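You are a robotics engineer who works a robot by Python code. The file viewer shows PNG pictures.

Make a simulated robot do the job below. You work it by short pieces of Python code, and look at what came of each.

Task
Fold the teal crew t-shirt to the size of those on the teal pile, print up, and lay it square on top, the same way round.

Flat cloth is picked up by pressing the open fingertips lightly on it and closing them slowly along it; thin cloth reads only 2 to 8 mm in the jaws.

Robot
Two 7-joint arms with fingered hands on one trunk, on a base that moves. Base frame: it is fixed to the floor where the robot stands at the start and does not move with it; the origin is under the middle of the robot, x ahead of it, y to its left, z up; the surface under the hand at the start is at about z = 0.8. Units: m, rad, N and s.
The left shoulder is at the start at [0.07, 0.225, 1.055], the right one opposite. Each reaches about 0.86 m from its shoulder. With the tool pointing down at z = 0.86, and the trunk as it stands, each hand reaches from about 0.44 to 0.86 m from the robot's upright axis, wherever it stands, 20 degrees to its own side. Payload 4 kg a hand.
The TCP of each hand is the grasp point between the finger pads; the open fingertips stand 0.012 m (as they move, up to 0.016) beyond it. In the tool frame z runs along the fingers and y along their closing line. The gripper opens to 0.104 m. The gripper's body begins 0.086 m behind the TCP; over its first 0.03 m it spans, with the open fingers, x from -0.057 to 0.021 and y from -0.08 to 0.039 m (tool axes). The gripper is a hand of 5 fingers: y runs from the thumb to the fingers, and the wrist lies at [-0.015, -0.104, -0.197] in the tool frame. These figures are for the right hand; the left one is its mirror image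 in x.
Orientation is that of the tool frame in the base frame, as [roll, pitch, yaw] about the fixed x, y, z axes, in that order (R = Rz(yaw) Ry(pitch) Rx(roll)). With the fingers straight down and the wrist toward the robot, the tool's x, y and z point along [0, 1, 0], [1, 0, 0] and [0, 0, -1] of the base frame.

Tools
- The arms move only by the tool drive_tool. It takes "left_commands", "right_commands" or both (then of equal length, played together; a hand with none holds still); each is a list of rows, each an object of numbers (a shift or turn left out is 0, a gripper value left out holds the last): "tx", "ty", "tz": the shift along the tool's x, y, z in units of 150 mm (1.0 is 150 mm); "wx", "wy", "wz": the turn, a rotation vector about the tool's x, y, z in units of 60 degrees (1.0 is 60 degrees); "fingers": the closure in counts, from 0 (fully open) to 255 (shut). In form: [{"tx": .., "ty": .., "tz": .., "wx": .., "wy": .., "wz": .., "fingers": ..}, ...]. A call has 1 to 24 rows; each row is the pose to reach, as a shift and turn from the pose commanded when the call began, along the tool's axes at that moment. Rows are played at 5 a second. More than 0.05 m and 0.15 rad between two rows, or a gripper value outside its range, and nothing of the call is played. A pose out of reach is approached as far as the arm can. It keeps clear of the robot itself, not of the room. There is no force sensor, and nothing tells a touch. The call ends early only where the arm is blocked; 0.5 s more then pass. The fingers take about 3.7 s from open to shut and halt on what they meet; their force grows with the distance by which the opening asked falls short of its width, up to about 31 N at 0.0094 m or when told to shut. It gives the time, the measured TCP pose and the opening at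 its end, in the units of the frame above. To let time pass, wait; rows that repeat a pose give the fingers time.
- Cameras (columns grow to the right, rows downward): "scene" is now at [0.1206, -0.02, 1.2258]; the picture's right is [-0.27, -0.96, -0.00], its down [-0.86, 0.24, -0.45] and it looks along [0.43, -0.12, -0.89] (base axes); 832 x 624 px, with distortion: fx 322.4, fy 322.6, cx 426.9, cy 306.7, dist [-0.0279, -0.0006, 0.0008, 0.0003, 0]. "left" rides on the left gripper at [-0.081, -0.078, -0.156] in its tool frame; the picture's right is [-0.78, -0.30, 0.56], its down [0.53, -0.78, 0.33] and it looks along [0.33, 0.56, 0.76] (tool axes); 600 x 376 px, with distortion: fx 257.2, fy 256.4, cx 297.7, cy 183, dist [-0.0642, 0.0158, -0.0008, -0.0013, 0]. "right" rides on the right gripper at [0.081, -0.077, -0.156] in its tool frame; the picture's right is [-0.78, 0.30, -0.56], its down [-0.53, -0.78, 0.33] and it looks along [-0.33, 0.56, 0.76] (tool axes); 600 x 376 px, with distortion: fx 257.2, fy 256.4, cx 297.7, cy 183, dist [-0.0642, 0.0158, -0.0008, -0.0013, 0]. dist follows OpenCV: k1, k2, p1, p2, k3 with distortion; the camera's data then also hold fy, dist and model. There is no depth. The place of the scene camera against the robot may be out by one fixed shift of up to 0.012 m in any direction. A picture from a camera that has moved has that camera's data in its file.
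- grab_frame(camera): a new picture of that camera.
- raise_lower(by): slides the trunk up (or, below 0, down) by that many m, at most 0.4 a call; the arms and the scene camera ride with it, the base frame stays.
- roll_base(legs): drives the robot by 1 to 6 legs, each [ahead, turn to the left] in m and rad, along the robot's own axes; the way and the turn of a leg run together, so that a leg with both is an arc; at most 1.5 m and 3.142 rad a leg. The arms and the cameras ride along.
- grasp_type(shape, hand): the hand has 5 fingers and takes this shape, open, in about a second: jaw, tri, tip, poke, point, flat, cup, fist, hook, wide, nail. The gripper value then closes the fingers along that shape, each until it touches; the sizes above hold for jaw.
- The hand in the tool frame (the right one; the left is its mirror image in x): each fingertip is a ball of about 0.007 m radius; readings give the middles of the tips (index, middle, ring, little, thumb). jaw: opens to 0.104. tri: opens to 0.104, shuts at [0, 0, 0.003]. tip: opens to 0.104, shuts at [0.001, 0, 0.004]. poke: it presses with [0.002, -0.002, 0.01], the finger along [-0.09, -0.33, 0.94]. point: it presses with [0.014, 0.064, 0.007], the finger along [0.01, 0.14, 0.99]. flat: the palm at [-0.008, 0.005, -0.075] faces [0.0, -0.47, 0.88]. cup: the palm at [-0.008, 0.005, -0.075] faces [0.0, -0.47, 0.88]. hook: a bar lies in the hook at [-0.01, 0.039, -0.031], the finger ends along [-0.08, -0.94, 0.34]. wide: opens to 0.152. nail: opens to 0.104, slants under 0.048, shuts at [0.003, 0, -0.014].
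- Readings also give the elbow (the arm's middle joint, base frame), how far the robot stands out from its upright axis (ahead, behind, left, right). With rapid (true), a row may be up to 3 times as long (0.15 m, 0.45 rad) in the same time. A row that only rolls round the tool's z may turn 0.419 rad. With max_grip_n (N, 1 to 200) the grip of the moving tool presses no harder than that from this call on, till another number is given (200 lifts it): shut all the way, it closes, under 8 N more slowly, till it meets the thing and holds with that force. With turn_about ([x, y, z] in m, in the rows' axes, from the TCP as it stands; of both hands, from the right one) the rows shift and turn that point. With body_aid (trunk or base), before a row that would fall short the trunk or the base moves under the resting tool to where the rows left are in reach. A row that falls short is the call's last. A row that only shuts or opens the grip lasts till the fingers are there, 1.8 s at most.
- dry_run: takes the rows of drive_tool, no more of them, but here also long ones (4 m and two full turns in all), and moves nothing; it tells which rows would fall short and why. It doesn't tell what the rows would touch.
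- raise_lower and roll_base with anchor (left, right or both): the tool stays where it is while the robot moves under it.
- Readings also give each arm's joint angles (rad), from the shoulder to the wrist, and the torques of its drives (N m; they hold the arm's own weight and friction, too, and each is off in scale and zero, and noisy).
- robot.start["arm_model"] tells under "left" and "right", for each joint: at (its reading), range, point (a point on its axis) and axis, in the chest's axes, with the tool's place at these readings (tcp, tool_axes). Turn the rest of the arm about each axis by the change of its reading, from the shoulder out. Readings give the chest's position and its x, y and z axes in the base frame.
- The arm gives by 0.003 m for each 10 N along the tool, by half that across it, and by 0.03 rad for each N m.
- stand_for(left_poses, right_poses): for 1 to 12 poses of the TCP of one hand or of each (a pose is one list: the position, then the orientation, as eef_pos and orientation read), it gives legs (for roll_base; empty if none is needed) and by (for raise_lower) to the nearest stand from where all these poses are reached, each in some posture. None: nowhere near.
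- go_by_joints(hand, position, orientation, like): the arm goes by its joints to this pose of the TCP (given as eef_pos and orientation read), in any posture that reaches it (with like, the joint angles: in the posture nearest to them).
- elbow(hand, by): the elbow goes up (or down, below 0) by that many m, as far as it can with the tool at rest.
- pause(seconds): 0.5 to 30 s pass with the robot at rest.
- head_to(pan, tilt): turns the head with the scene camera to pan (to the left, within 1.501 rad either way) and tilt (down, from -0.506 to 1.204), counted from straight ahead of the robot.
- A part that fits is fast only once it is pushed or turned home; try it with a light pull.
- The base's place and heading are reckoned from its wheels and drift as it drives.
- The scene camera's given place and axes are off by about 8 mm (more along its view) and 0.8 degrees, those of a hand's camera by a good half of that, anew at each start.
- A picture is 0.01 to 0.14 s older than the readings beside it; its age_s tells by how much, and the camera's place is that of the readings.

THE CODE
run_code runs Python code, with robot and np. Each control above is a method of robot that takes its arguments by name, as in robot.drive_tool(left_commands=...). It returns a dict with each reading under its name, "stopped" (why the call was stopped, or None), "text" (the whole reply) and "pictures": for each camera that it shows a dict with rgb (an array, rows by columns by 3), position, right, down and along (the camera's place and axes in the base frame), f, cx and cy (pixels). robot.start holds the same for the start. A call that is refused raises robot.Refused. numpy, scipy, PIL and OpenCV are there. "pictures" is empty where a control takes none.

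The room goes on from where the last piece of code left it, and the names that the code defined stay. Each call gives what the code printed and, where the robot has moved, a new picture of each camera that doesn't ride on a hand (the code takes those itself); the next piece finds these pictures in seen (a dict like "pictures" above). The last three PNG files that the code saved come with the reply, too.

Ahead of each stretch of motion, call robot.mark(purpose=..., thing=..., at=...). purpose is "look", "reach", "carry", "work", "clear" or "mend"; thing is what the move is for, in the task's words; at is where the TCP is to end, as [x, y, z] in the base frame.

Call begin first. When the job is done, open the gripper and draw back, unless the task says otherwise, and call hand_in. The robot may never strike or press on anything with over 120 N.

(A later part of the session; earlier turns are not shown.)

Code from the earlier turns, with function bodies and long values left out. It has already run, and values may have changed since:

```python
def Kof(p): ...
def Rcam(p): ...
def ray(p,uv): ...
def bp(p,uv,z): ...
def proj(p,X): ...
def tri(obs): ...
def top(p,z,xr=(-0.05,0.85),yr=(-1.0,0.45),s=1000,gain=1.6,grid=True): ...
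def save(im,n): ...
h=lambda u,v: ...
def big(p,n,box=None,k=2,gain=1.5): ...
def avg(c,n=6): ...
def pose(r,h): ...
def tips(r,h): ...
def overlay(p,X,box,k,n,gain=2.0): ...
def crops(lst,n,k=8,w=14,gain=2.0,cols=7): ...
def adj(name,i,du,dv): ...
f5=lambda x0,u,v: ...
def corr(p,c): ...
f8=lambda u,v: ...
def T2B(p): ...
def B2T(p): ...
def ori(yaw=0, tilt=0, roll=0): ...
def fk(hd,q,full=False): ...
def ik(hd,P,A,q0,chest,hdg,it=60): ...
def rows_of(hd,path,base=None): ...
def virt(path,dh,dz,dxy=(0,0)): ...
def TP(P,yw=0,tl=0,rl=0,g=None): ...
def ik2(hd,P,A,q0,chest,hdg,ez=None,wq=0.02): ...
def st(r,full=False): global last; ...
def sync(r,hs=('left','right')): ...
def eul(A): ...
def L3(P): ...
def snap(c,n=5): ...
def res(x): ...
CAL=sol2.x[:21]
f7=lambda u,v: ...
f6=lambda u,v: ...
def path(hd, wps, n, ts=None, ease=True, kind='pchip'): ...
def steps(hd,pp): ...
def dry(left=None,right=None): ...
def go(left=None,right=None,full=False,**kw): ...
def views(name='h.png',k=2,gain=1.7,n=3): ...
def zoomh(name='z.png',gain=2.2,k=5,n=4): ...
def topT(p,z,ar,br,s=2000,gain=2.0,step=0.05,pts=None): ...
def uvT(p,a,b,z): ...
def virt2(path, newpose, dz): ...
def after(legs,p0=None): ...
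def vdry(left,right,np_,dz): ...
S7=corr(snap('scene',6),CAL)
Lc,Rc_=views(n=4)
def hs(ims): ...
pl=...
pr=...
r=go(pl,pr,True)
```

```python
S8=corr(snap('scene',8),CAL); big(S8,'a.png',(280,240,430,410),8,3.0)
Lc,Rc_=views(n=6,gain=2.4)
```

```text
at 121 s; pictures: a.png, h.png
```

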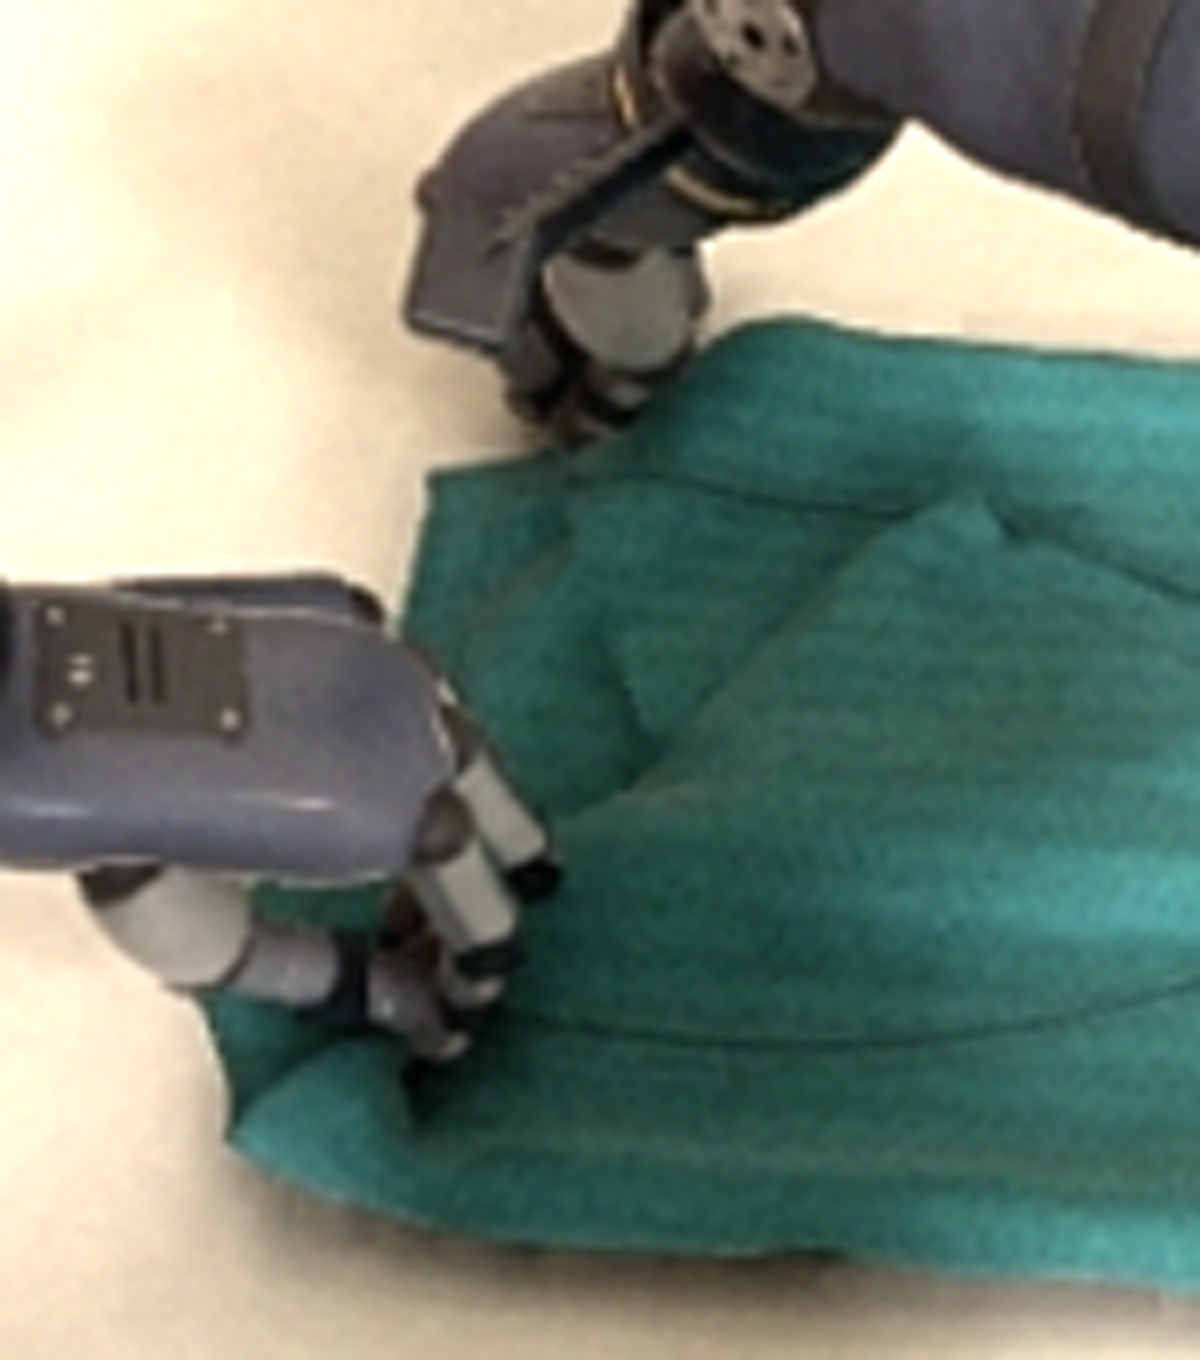

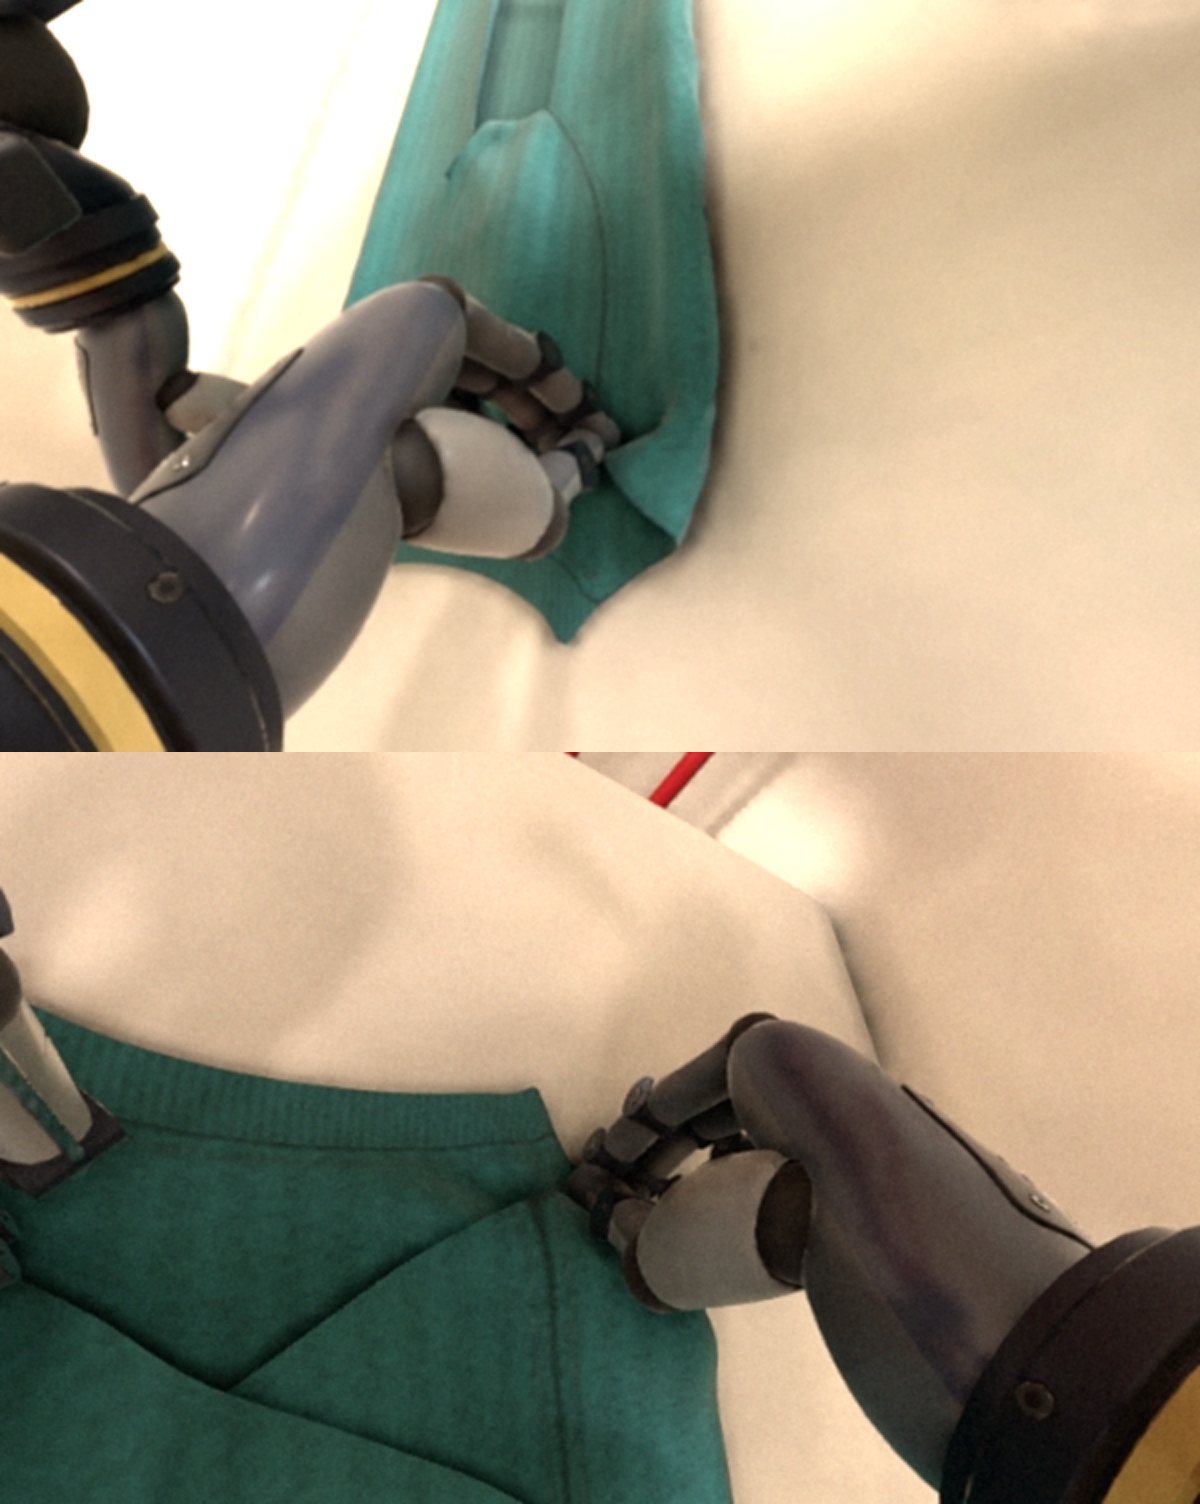

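```python
robot.mark(purpose="mend",thing="shoulder corners of the teal t-shirt",at=L3(T2B((0.412,0.235,0.85))))
pl=path('left',[TP((0.4115,0.2395,0.835),-66,1.8,g=225),TP((0.415,0.232,0.852),-68,2,g=95)],12,ts=[0.25,1],ease=False)
pr=path('right',[TP((0.599,0.238,0.84),60,0.2,g=225),TP((0.595,0.222,0.856),62,0.5,g=95)],12,ts=[0.25,1],ease=False)
r=go(pl,pr,True)
Lc,Rc_=views(n=4,gain=2.2)
S8=corr(snap('scene',6),CAL); big(S8,'a.png',(280,240,480,420),7,3.0)
save(hs([topT(Lc,0.805,(0.34,0.68),(0.12,0.33),2500,2.5),topT(Rc_,0.805,(0.34,0.68),(0.12,0.33),2500,2.5),topT(S8,0.805,(0.34,0.68),(0.12,0.33),2500,2.8)]),'b.png')
```

```text
t 124.4 stopped None base [-0.0066, 0.0211, -0.057] chest [-0.0081, 0.0211, 1.1503]
  left T [0.415  0.2321 0.8513] err [-0.   0.1 -0.7] [0.003 0.001 0.006] w 0.0636 elbow [0.14 0.53 1.01] q [0.73, 0.974, -0.871, 1.998, 1.475, -1.103, -0.517]
     tips [[-0.0063, 0.0395, 0.0044], [0.011, 0.0387, 0.0043], [0.0272, 0.0401, -0.0002], [0.0414, 0.0413, -0.0122], [-0.0005, -0.04, 0.0028]] tq [10.19, 3.7, 7.2, 3.34, 0.41, 0.25, -0.11]
  right T [0.5949 0.2217 0.8541] err [-0.1 -0.3 -1.9] [-0.002  0.002 -0.003] w 0.0632 elbow [ 0.4  -0.15  1.08] q [1.367, 0.019, -1.548, 1.007, 1.363, -0.827, 0.038]
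     tips [[0.0059, 0.0389, 0.0046], [-0.0103, 0.0395, 0.0036], [-0.0281, 0.0401, 0.0003], [-0.0428, 0.0393, -0.0122], [0.0003, -0.0409, 0.0028]] tq [19.99, -1.67, 6.32, 0.97, 0.04, 0.82, -0.05]
at 124 s; pictures: scene, h.png, a.png, b.png
```

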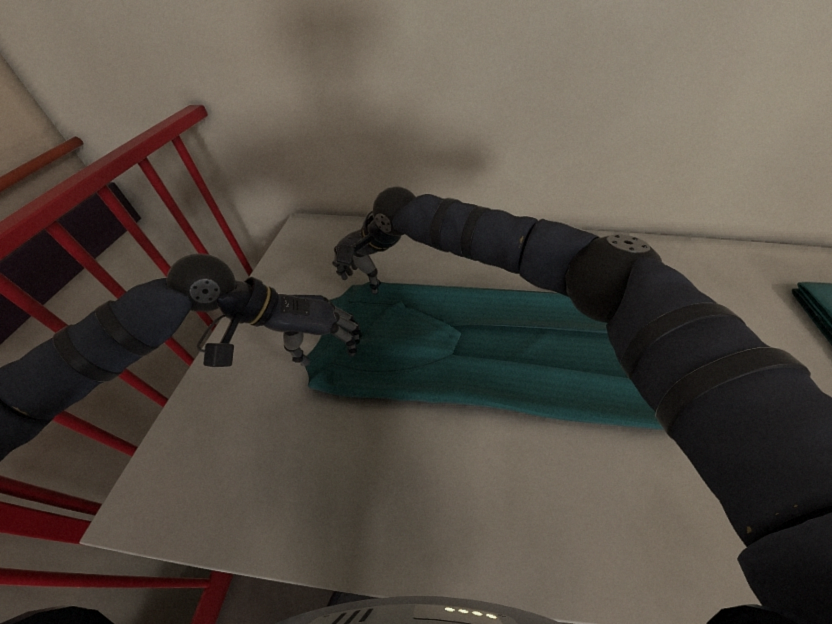

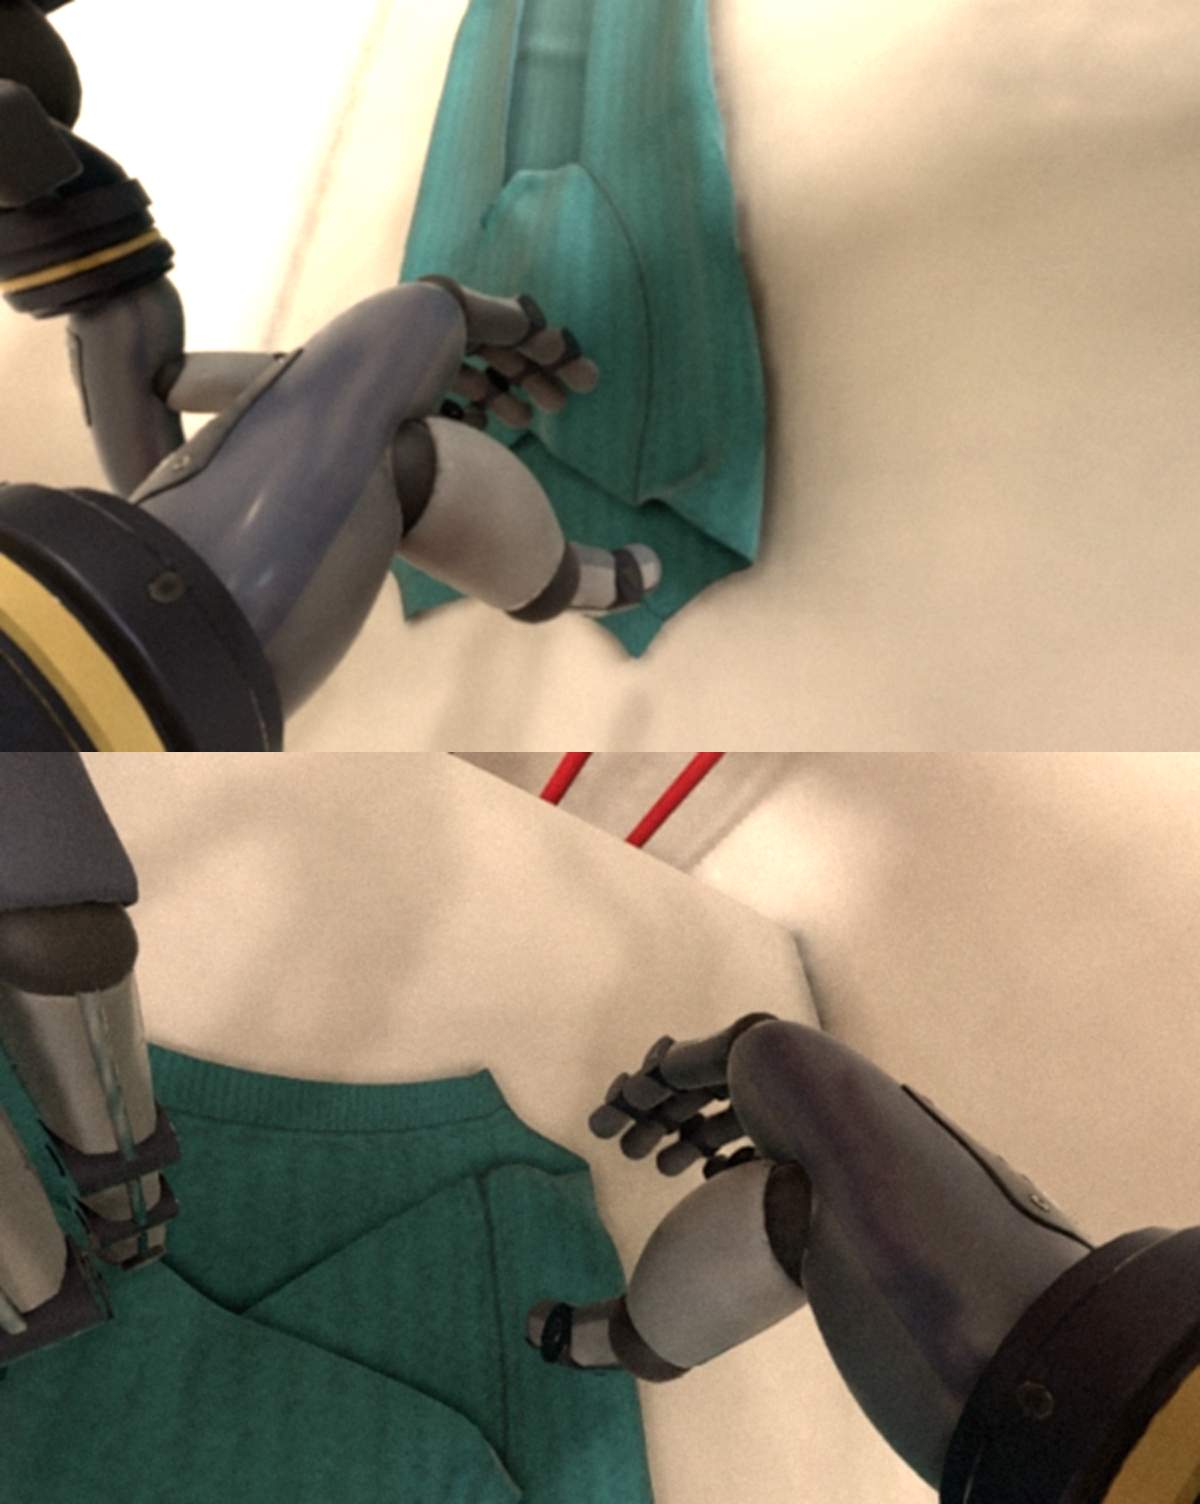

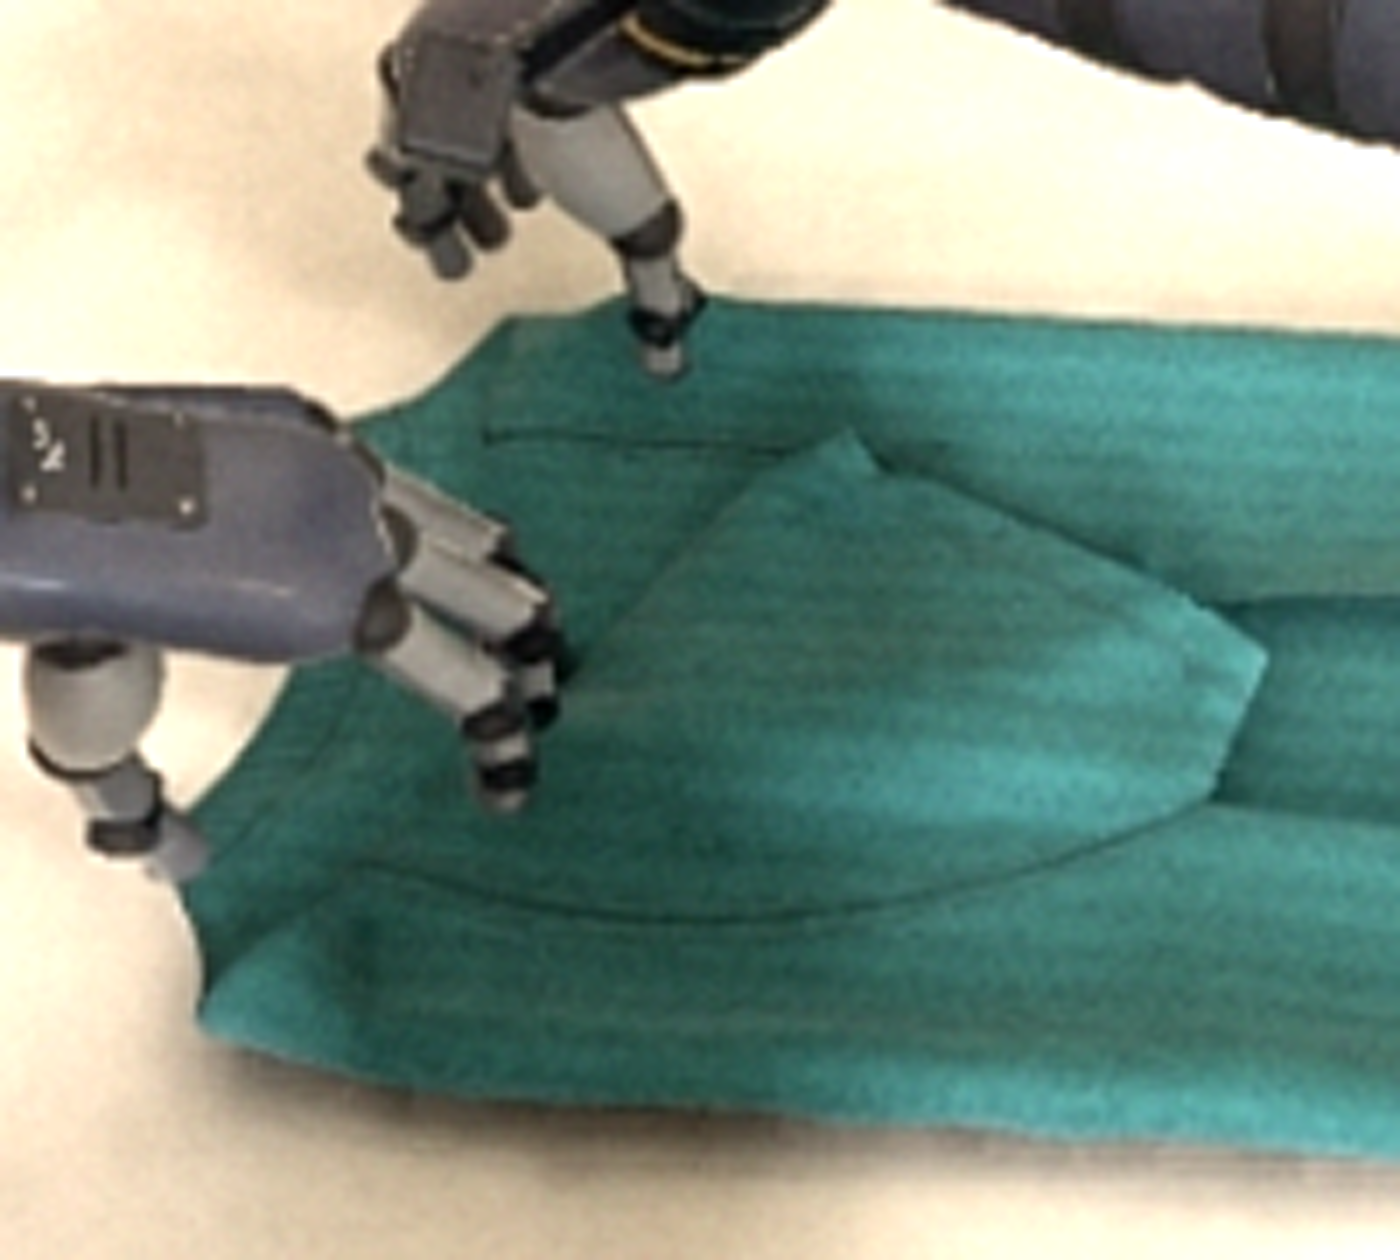

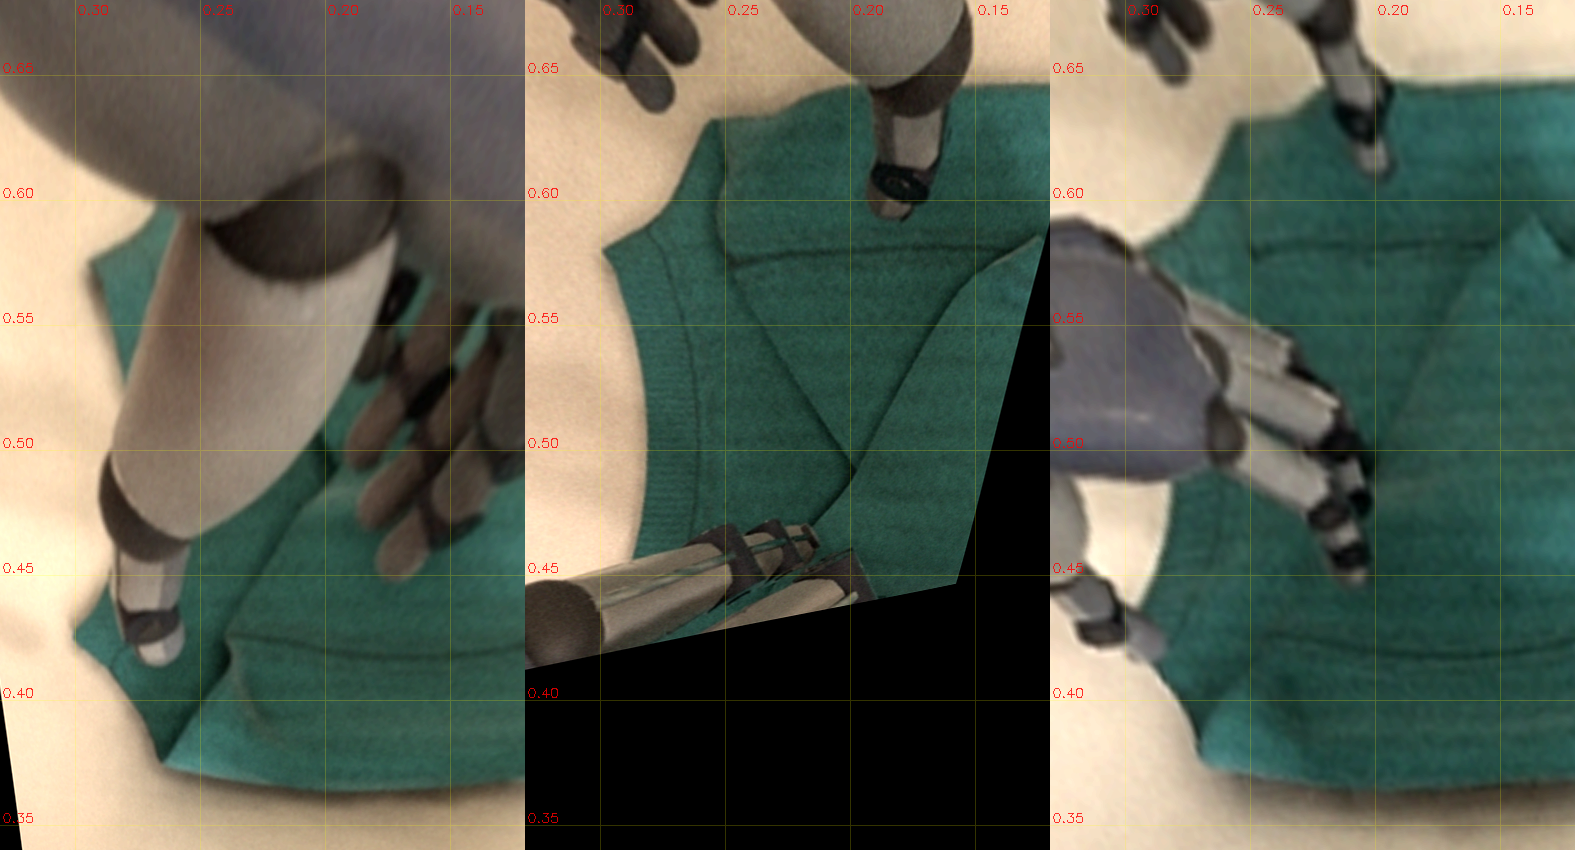

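```python
def ydir(yw): return np.array([np.cos(np.radians(yw)),np.sin(np.radians(yw)),0])
cL=np.array([0.402,0.271,0])+0.040*ydir(-68); cR=np.array([0.612,0.259,0])-0.039*ydir(62)
print(cL,cR)
zz=lambda c,z:(c[0],c[1],z)
cL2=cL+0.013*ydir(-68); cR2=cR-0.014*ydir(62)
pl=path('left',[TP(zz(cL,0.811),-68,2.9,g=95)],7); pr=path('right',[TP(zz(cR,0.8112),62,-0.2,g=95)],7)
r=go(pl,pr,True)
print(B2T(tips(r,'left')),B2T(tips(r,'right')))
pl=path('left',[TP(zz(cL2,0.811),-68,4.0,g=170)],9,ease=False); pr=path('right',[TP(zz(cR2,0.8112),62,0.0,g=170)],9,ease=False)
r=go(pl,pr,True)
print(B2T(tips(r,'left')),B2T(tips(r,'right')))
zoomh('z1.png',n=3,gain=2.8)
S8=corr(snap('scene',6),CAL); big(S8,'a.png',(280,240,480,420),7,3.0)
```

```text
[0.417  0.2339 0.    ] [0.5937 0.2246 0.    ]
t 126.3 stopped None base [-0.0066, 0.0211, -0.057] chest [-0.0098, 0.0206, 1.1506]
  left T [0.4164 0.2329 0.8137] err [-0.5 -1.   2.7] [0.003 0.003 0.006] w 0.0641 elbow [0.14 0.53 1.  ] q [0.66, 0.955, -0.89, 1.936, 1.454, -1.028, -0.595]
     tips [[-0.0063, 0.0395, 0.0044], [0.0113, 0.0401, 0.0044], [0.0272, 0.0401, -0.0002], [0.0417, 0.0424, -0.0137], [-0.0013, -0.0406, 0.0027]] tq [7.5, 4.54, 4.16, 2.38, -0.26, -0.29, -0.1]
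  right T [0.5938 0.2249 0.8144] err [0.1 0.4 3.2] [-0.003 -0.007 -0.001] w 0.0643 elbow [ 0.4  -0.13  1.06] q [1.297, -0.023, -1.559, 0.923, 1.337, -0.778, -0.007]
     tips [[0.0059, 0.0389, 0.0046], [-0.0114, 0.0392, 0.0027], [-0.0281, 0.0401, 0.0003], [-0.044, 0.0419, -0.0118], [-0.0011, -0.0421, 0.0036]] tq [15.74, -1.82, 3.22, 0.89, 0.01, 0.14, 0.0]
[[0.4257 0.1938 0.8112]
 [0.4422 0.2    0.8112]
 [0.4568 0.2062 0.8158]
 [0.4709 0.2102 0.8293]
 [0.3998 0.2698 0.8091]] [[0.6069 0.262  0.8097]
 [0.6223 0.2541 0.8117]
 [0.6375 0.2471 0.8142]
 [0.6523 0.2413 0.8264]
 [0.575  0.1872 0.8109]]
t 128.6 stopped None base [-0.0066, 0.0211, -0.057] chest [-0.0092, 0.0209, 1.1503]
  left T [0.422  0.2211 0.8116] err [ 0.2 -0.7  0.6] [-0.001 -0.002  0.003] w 0.0269 elbow [0.14 0.52 0.99] q [0.658, 0.927, -0.894, 1.925, 1.443, -1.011, -0.597]
     tips [[-0.0059, 0.0151, 0.0025], [0.0108, 0.019, 0.0018], [0.0276, 0.0185, -0.0003], [0.0434, 0.0209, -0.0115], [-0.0025, -0.003, -0.0014]] tq [7.99, 5.39, 5.78, 2.46, 0.12, -0.34, -0.22]
  right T [0.5869 0.2127 0.8133] err [-0.2  0.5  2.1] [-0.001 -0.008  0.001] w 0.0252 elbow [ 0.4  -0.15  1.06] q [1.295, 0.038, -1.567, 1.023, 1.302, -0.775, 0.049]
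     tips [[0.0057, 0.0159, 0.0023], [-0.0112, 0.0201, 0.0031], [-0.0283, 0.0179, -0.0005], [-0.0425, 0.0199, -0.0116], [0.0017, -0.0064, -0.0012]] tq [16.75, -0.46, 4.13, 1.17, -0.2, 0.24, -0.07]
[[0.4223 0.2048 0.8102]
 [0.4393 0.2075 0.8112]
 [0.4546 0.2145 0.8133]
 [0.4698 0.219  0.8247]
 [0.4186 0.223  0.8128]] [[0.5894 0.2294 0.811 ]
 [0.6063 0.2252 0.8104]
 [0.6203 0.2152 0.8141]
 [0.6337 0.2103 0.8253]
 [0.5824 0.2078 0.8145]]
at 130 s; pictures: scene, z1.png, a.png
```

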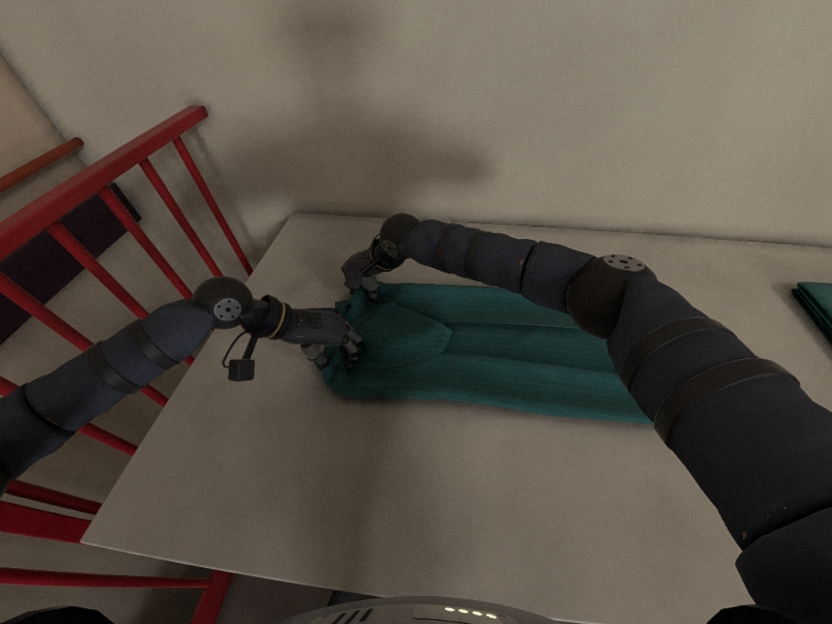

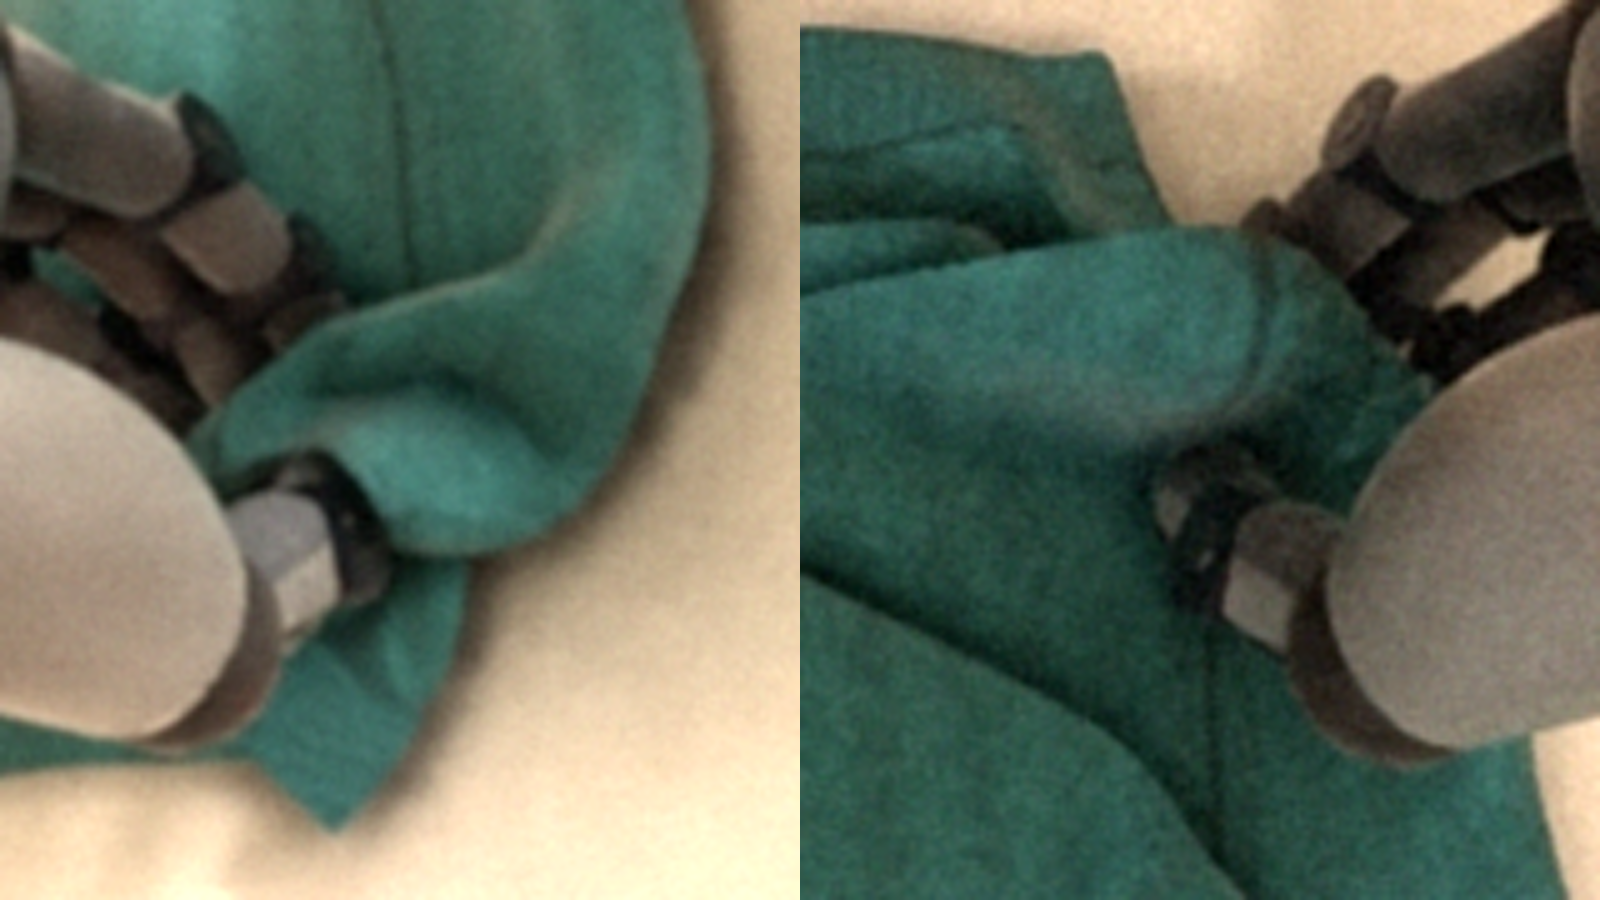

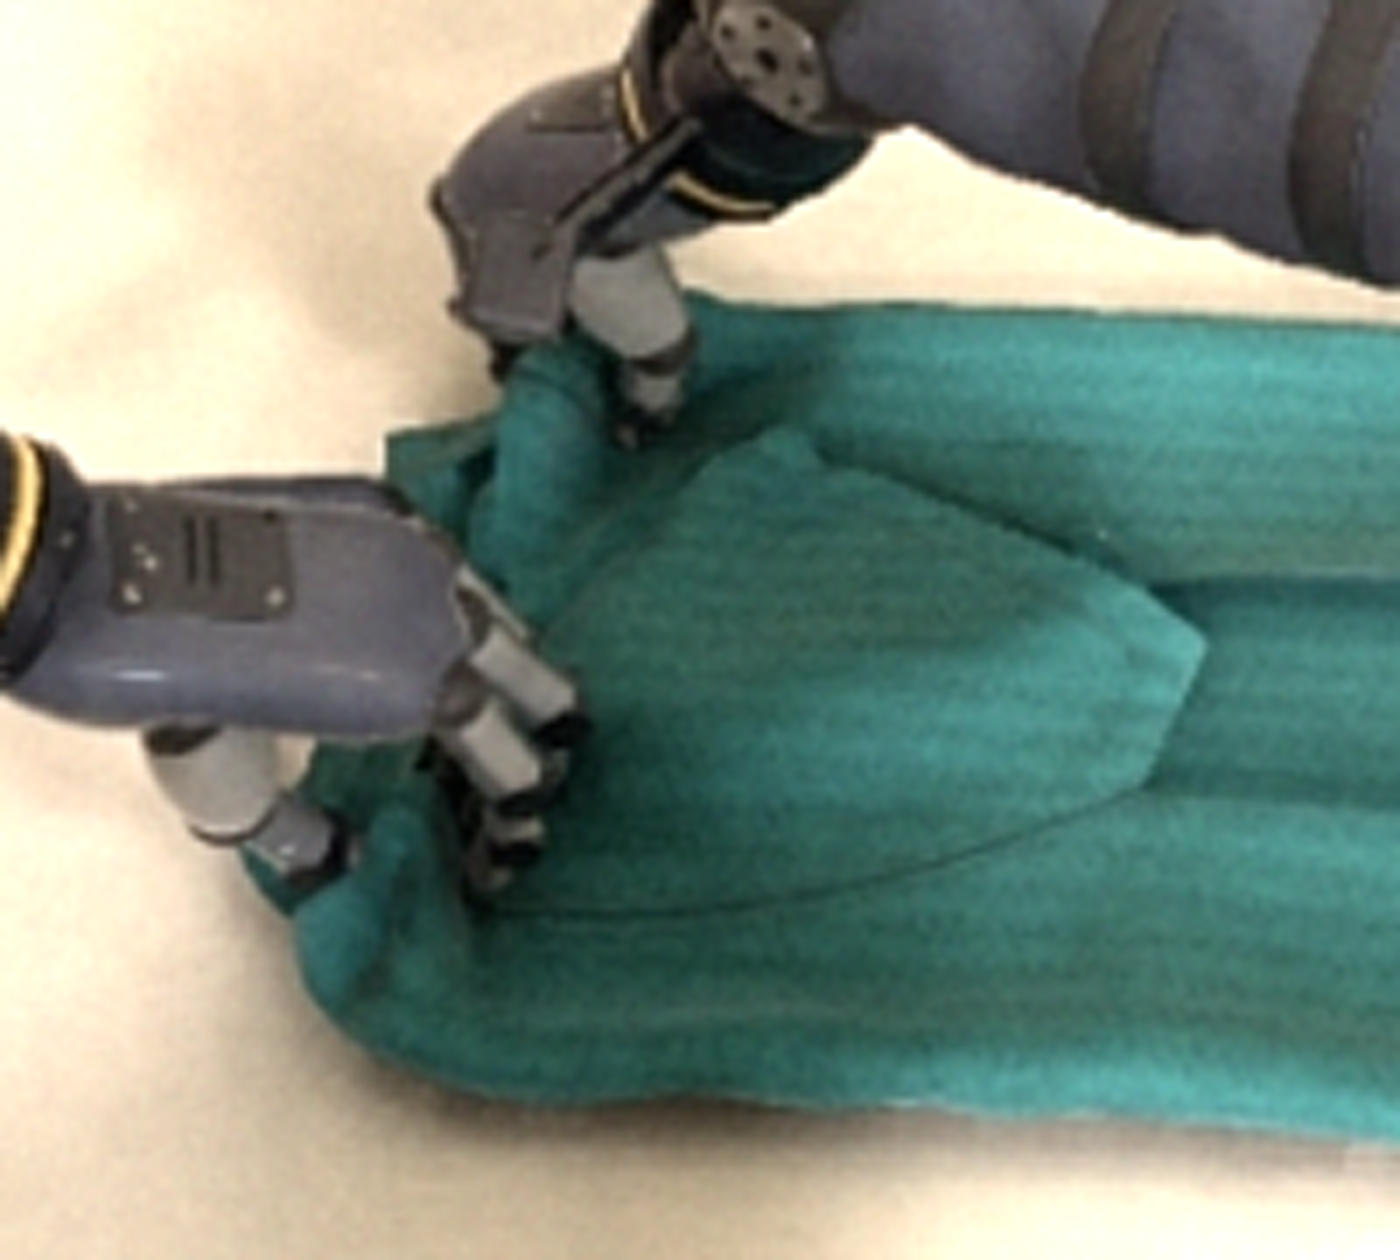

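```python
pl=path('left',[TP(zz(cL2,0.8135),-68,3.0,g=246)],7,ease=False); pr=path('right',[TP(zz(cR2+0.003*ydir(62),0.814),62,0.5,g=246)],7,ease=False)
r=go(pl,pr,True)
robot.mark(purpose="work",thing="fold the neck end of the teal t-shirt over to the hem",at=L3(T2B((0.42,0.17,0.88))))
pl=path('left',[TP((0.419,0.172,0.88),-68,2,g=249)],8); pr=path('right',[TP((0.591,0.168,0.88),62,2,g=249)],8)
dry(pl,pr)
r=go(pl,pr,True)
Lc,Rc_=views(n=2,gain=2.2)
S8=corr(snap('scene',3),CAL); big(S8,'a.png',(260,200,560,440),5,3.0)
```

```text
t 131.4 stopped None base [-0.0066, 0.0211, -0.057] chest [-0.0091, 0.0209, 1.1503]
  left T [0.4214 0.221  0.8137] err [-0.5 -0.9  0.2] [-0.005 -0.001  0.003] w 0.0092 elbow [0.14 0.52 0.99] q [0.668, 0.923, -0.899, 1.932, 1.431, -1.028, -0.578]
     tips [[-0.0009, 0.0121, 0.0037], [0.0121, 0.0099, 0.0024], [0.0279, 0.0084, 0.0002], [0.0433, 0.0107, -0.0121], [0.0016, -0.001, -0.0015]] tq [9.91, 3.93, 5.78, 3.25, 0.05, -0.06, -0.09]
  right T [0.5881 0.2147 0.8144] err [-0.4 -0.2  0.4] [-0.007 -0.004  0.001] w 0.0122 elbow [ 0.4  -0.15  1.06] q [1.295, 0.031, -1.564, 1.012, 1.304, -0.775, 0.042]
     tips [[0.0052, 0.0125, 0.0028], [-0.0109, 0.0135, 0.0032], [-0.0283, 0.009, 0.001], [-0.043, 0.011, -0.0125], [0.0008, -0.0062, -0.0003]] tq [18.02, -0.91, 4.99, 1.04, -0.05, 0.62, 0.03]
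every row is in reach
left max step [0.013 0.003]
right max step [0.012 0.004]
t 133.6 stopped None base [-0.0066, 0.0211, -0.057] chest [-0.0082, 0.021, 1.1505]
  left T [0.4193 0.1715 0.8789] err [ 0.3 -0.5 -1.1] [-0.004  0.001  0.003] w 0.0014 elbow [0.18 0.5  1.  ] q [0.819, 0.824, -0.904, 2.044, 1.363, -1.183, -0.316]
     tips [[-0.0065, 0.0085, 0.0055], [0.0115, 0.0083, 0.0037], [0.0279, 0.0084, 0.0002], [0.0433, 0.0107, -0.0121], [-0.0003, -0.0092, 0.003]] tq [11.02, 2.53, 6.43, 3.32, 0.31, 0.5, -0.05]
  right T [0.5905 0.1676 0.8791] err [-0.5 -0.4 -0.9] [-0.01   0.001  0.001] w 0.0048 elbow [ 0.41 -0.21  1.09] q [1.389, 0.218, -1.527, 1.258, 1.335, -0.85, 0.096]
     tips [[0.0076, 0.0108, 0.0054], [-0.0101, 0.0121, 0.0057], [-0.0279, 0.0048, -0.0004], [-0.0421, 0.0068, -0.0119], [0.0019, -0.0084, 0.0021]] tq [20.08, -0.76, 7.09, 0.67, -0.14, 0.85, -0.04]
at 134 s; pictures: scene, h.png, a.png
```

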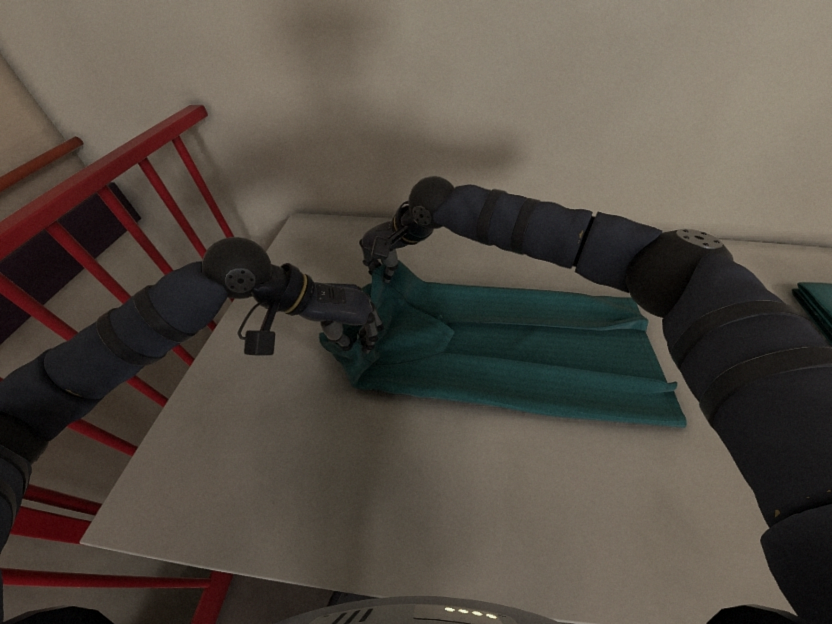

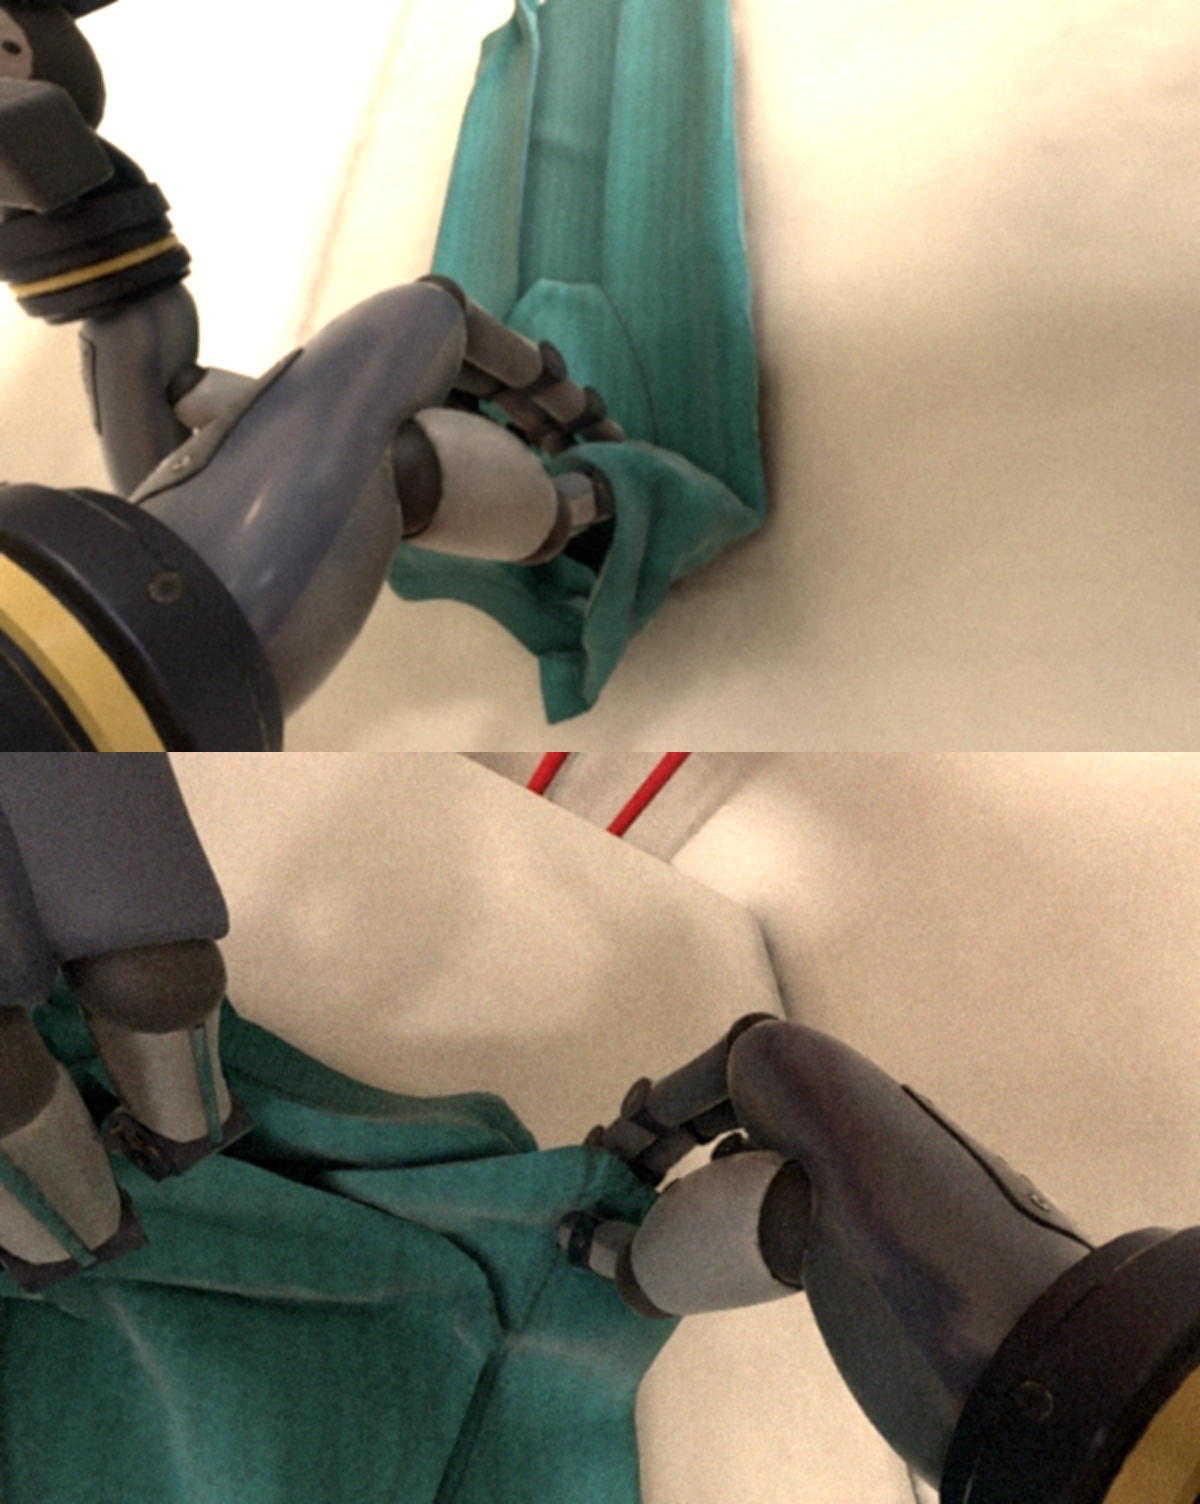

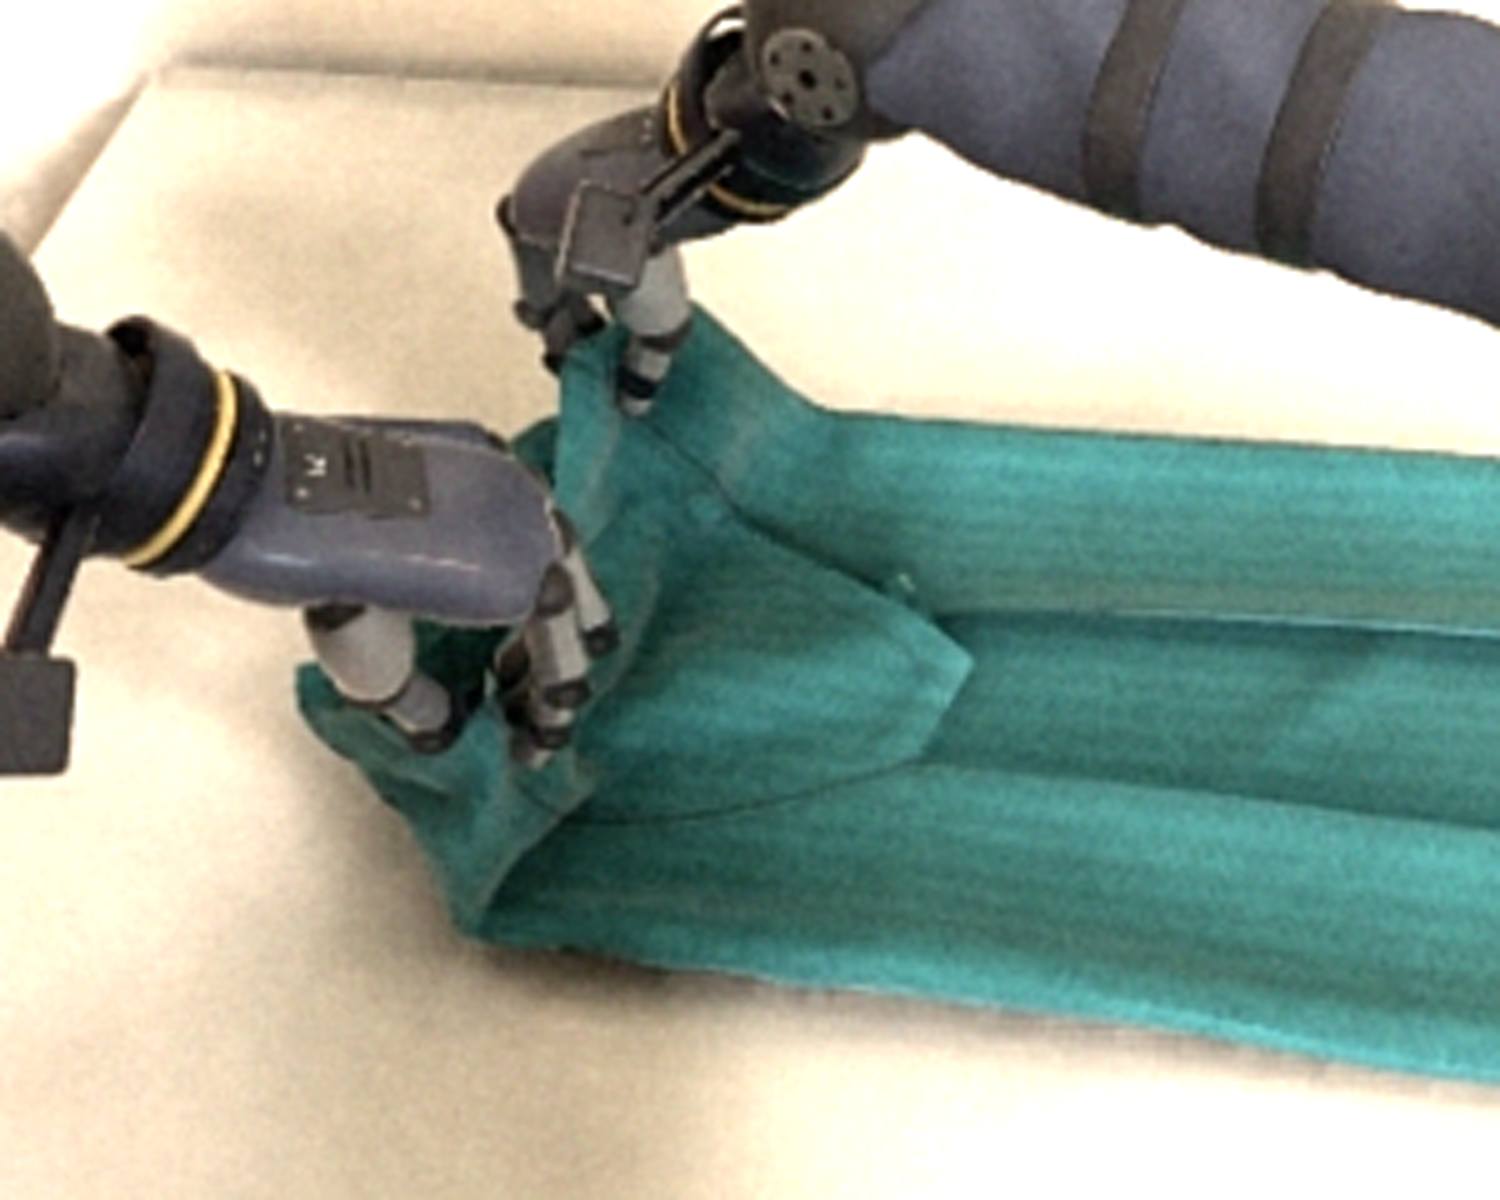

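```python
pl=path('left',[TP((0.418,0.162,0.892),-68,2,g=253),TP((0.413,0.06,1.0),-66,0,g=253)],13,ts=[0.15,1]); pr=path('right',[TP((0.592,0.158,0.892),62,2,g=252),TP((0.597,0.058,1.0),62,5,g=252)],13,ts=[0.15,1])
dry(pl,pr)
r=go(pl,pr,True)
Lc,Rc_=views(n=2,gain=2.2)
S8=corr(snap('scene',3),CAL); big(S8,'a.png',(240,120,720,460),3,2.6)
```

```text
every row is in reach
left max step [0.017 0.007]
right max step [0.017 0.007]
t 137.3 stopped None base [-0.0066, 0.0211, -0.057] chest [-0.0084, 0.0207, 1.1492]
  left T [0.4141 0.0594 0.9989] err [ 1.1 -0.6 -1.1] [-0.003  0.004  0.003] w 0.0 elbow [0.3  0.42 1.04] q [1.162, 0.464, -0.946, 2.047, 1.319, -1.466, 0.14]
     tips [[-0.007, 0.0057, 0.0051], [0.0068, 0.0045, 0.0055], [0.0286, -0.0007, -0.0007], [0.0422, 0.0013, -0.0125], [-0.0014, -0.0055, 0.0047]] tq [13.95, -1.16, 7.42, 2.02, -0.03, 0.35, -0.13]
  right T [0.5964 0.0582 0.9995] err [-0.6  0.2 -0.5] [-0.007 -0.003 -0.001] w 0.0014 elbow [ 0.39 -0.32  1.14] q [1.545, 0.546, -1.415, 1.524, 1.531, -0.983, 0.005]
     tips [[0.0086, 0.0098, 0.0047], [-0.0089, 0.011, 0.0048], [-0.0275, 0.0037, 0.0007], [-0.0412, 0.0054, -0.0128], [0.0031, -0.0061, 0.0023]] tq [18.51, -0.49, 7.71, 0.08, -0.08, 0.96, -0.07]
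at 138 s; pictures: scene, h.png, a.png
```

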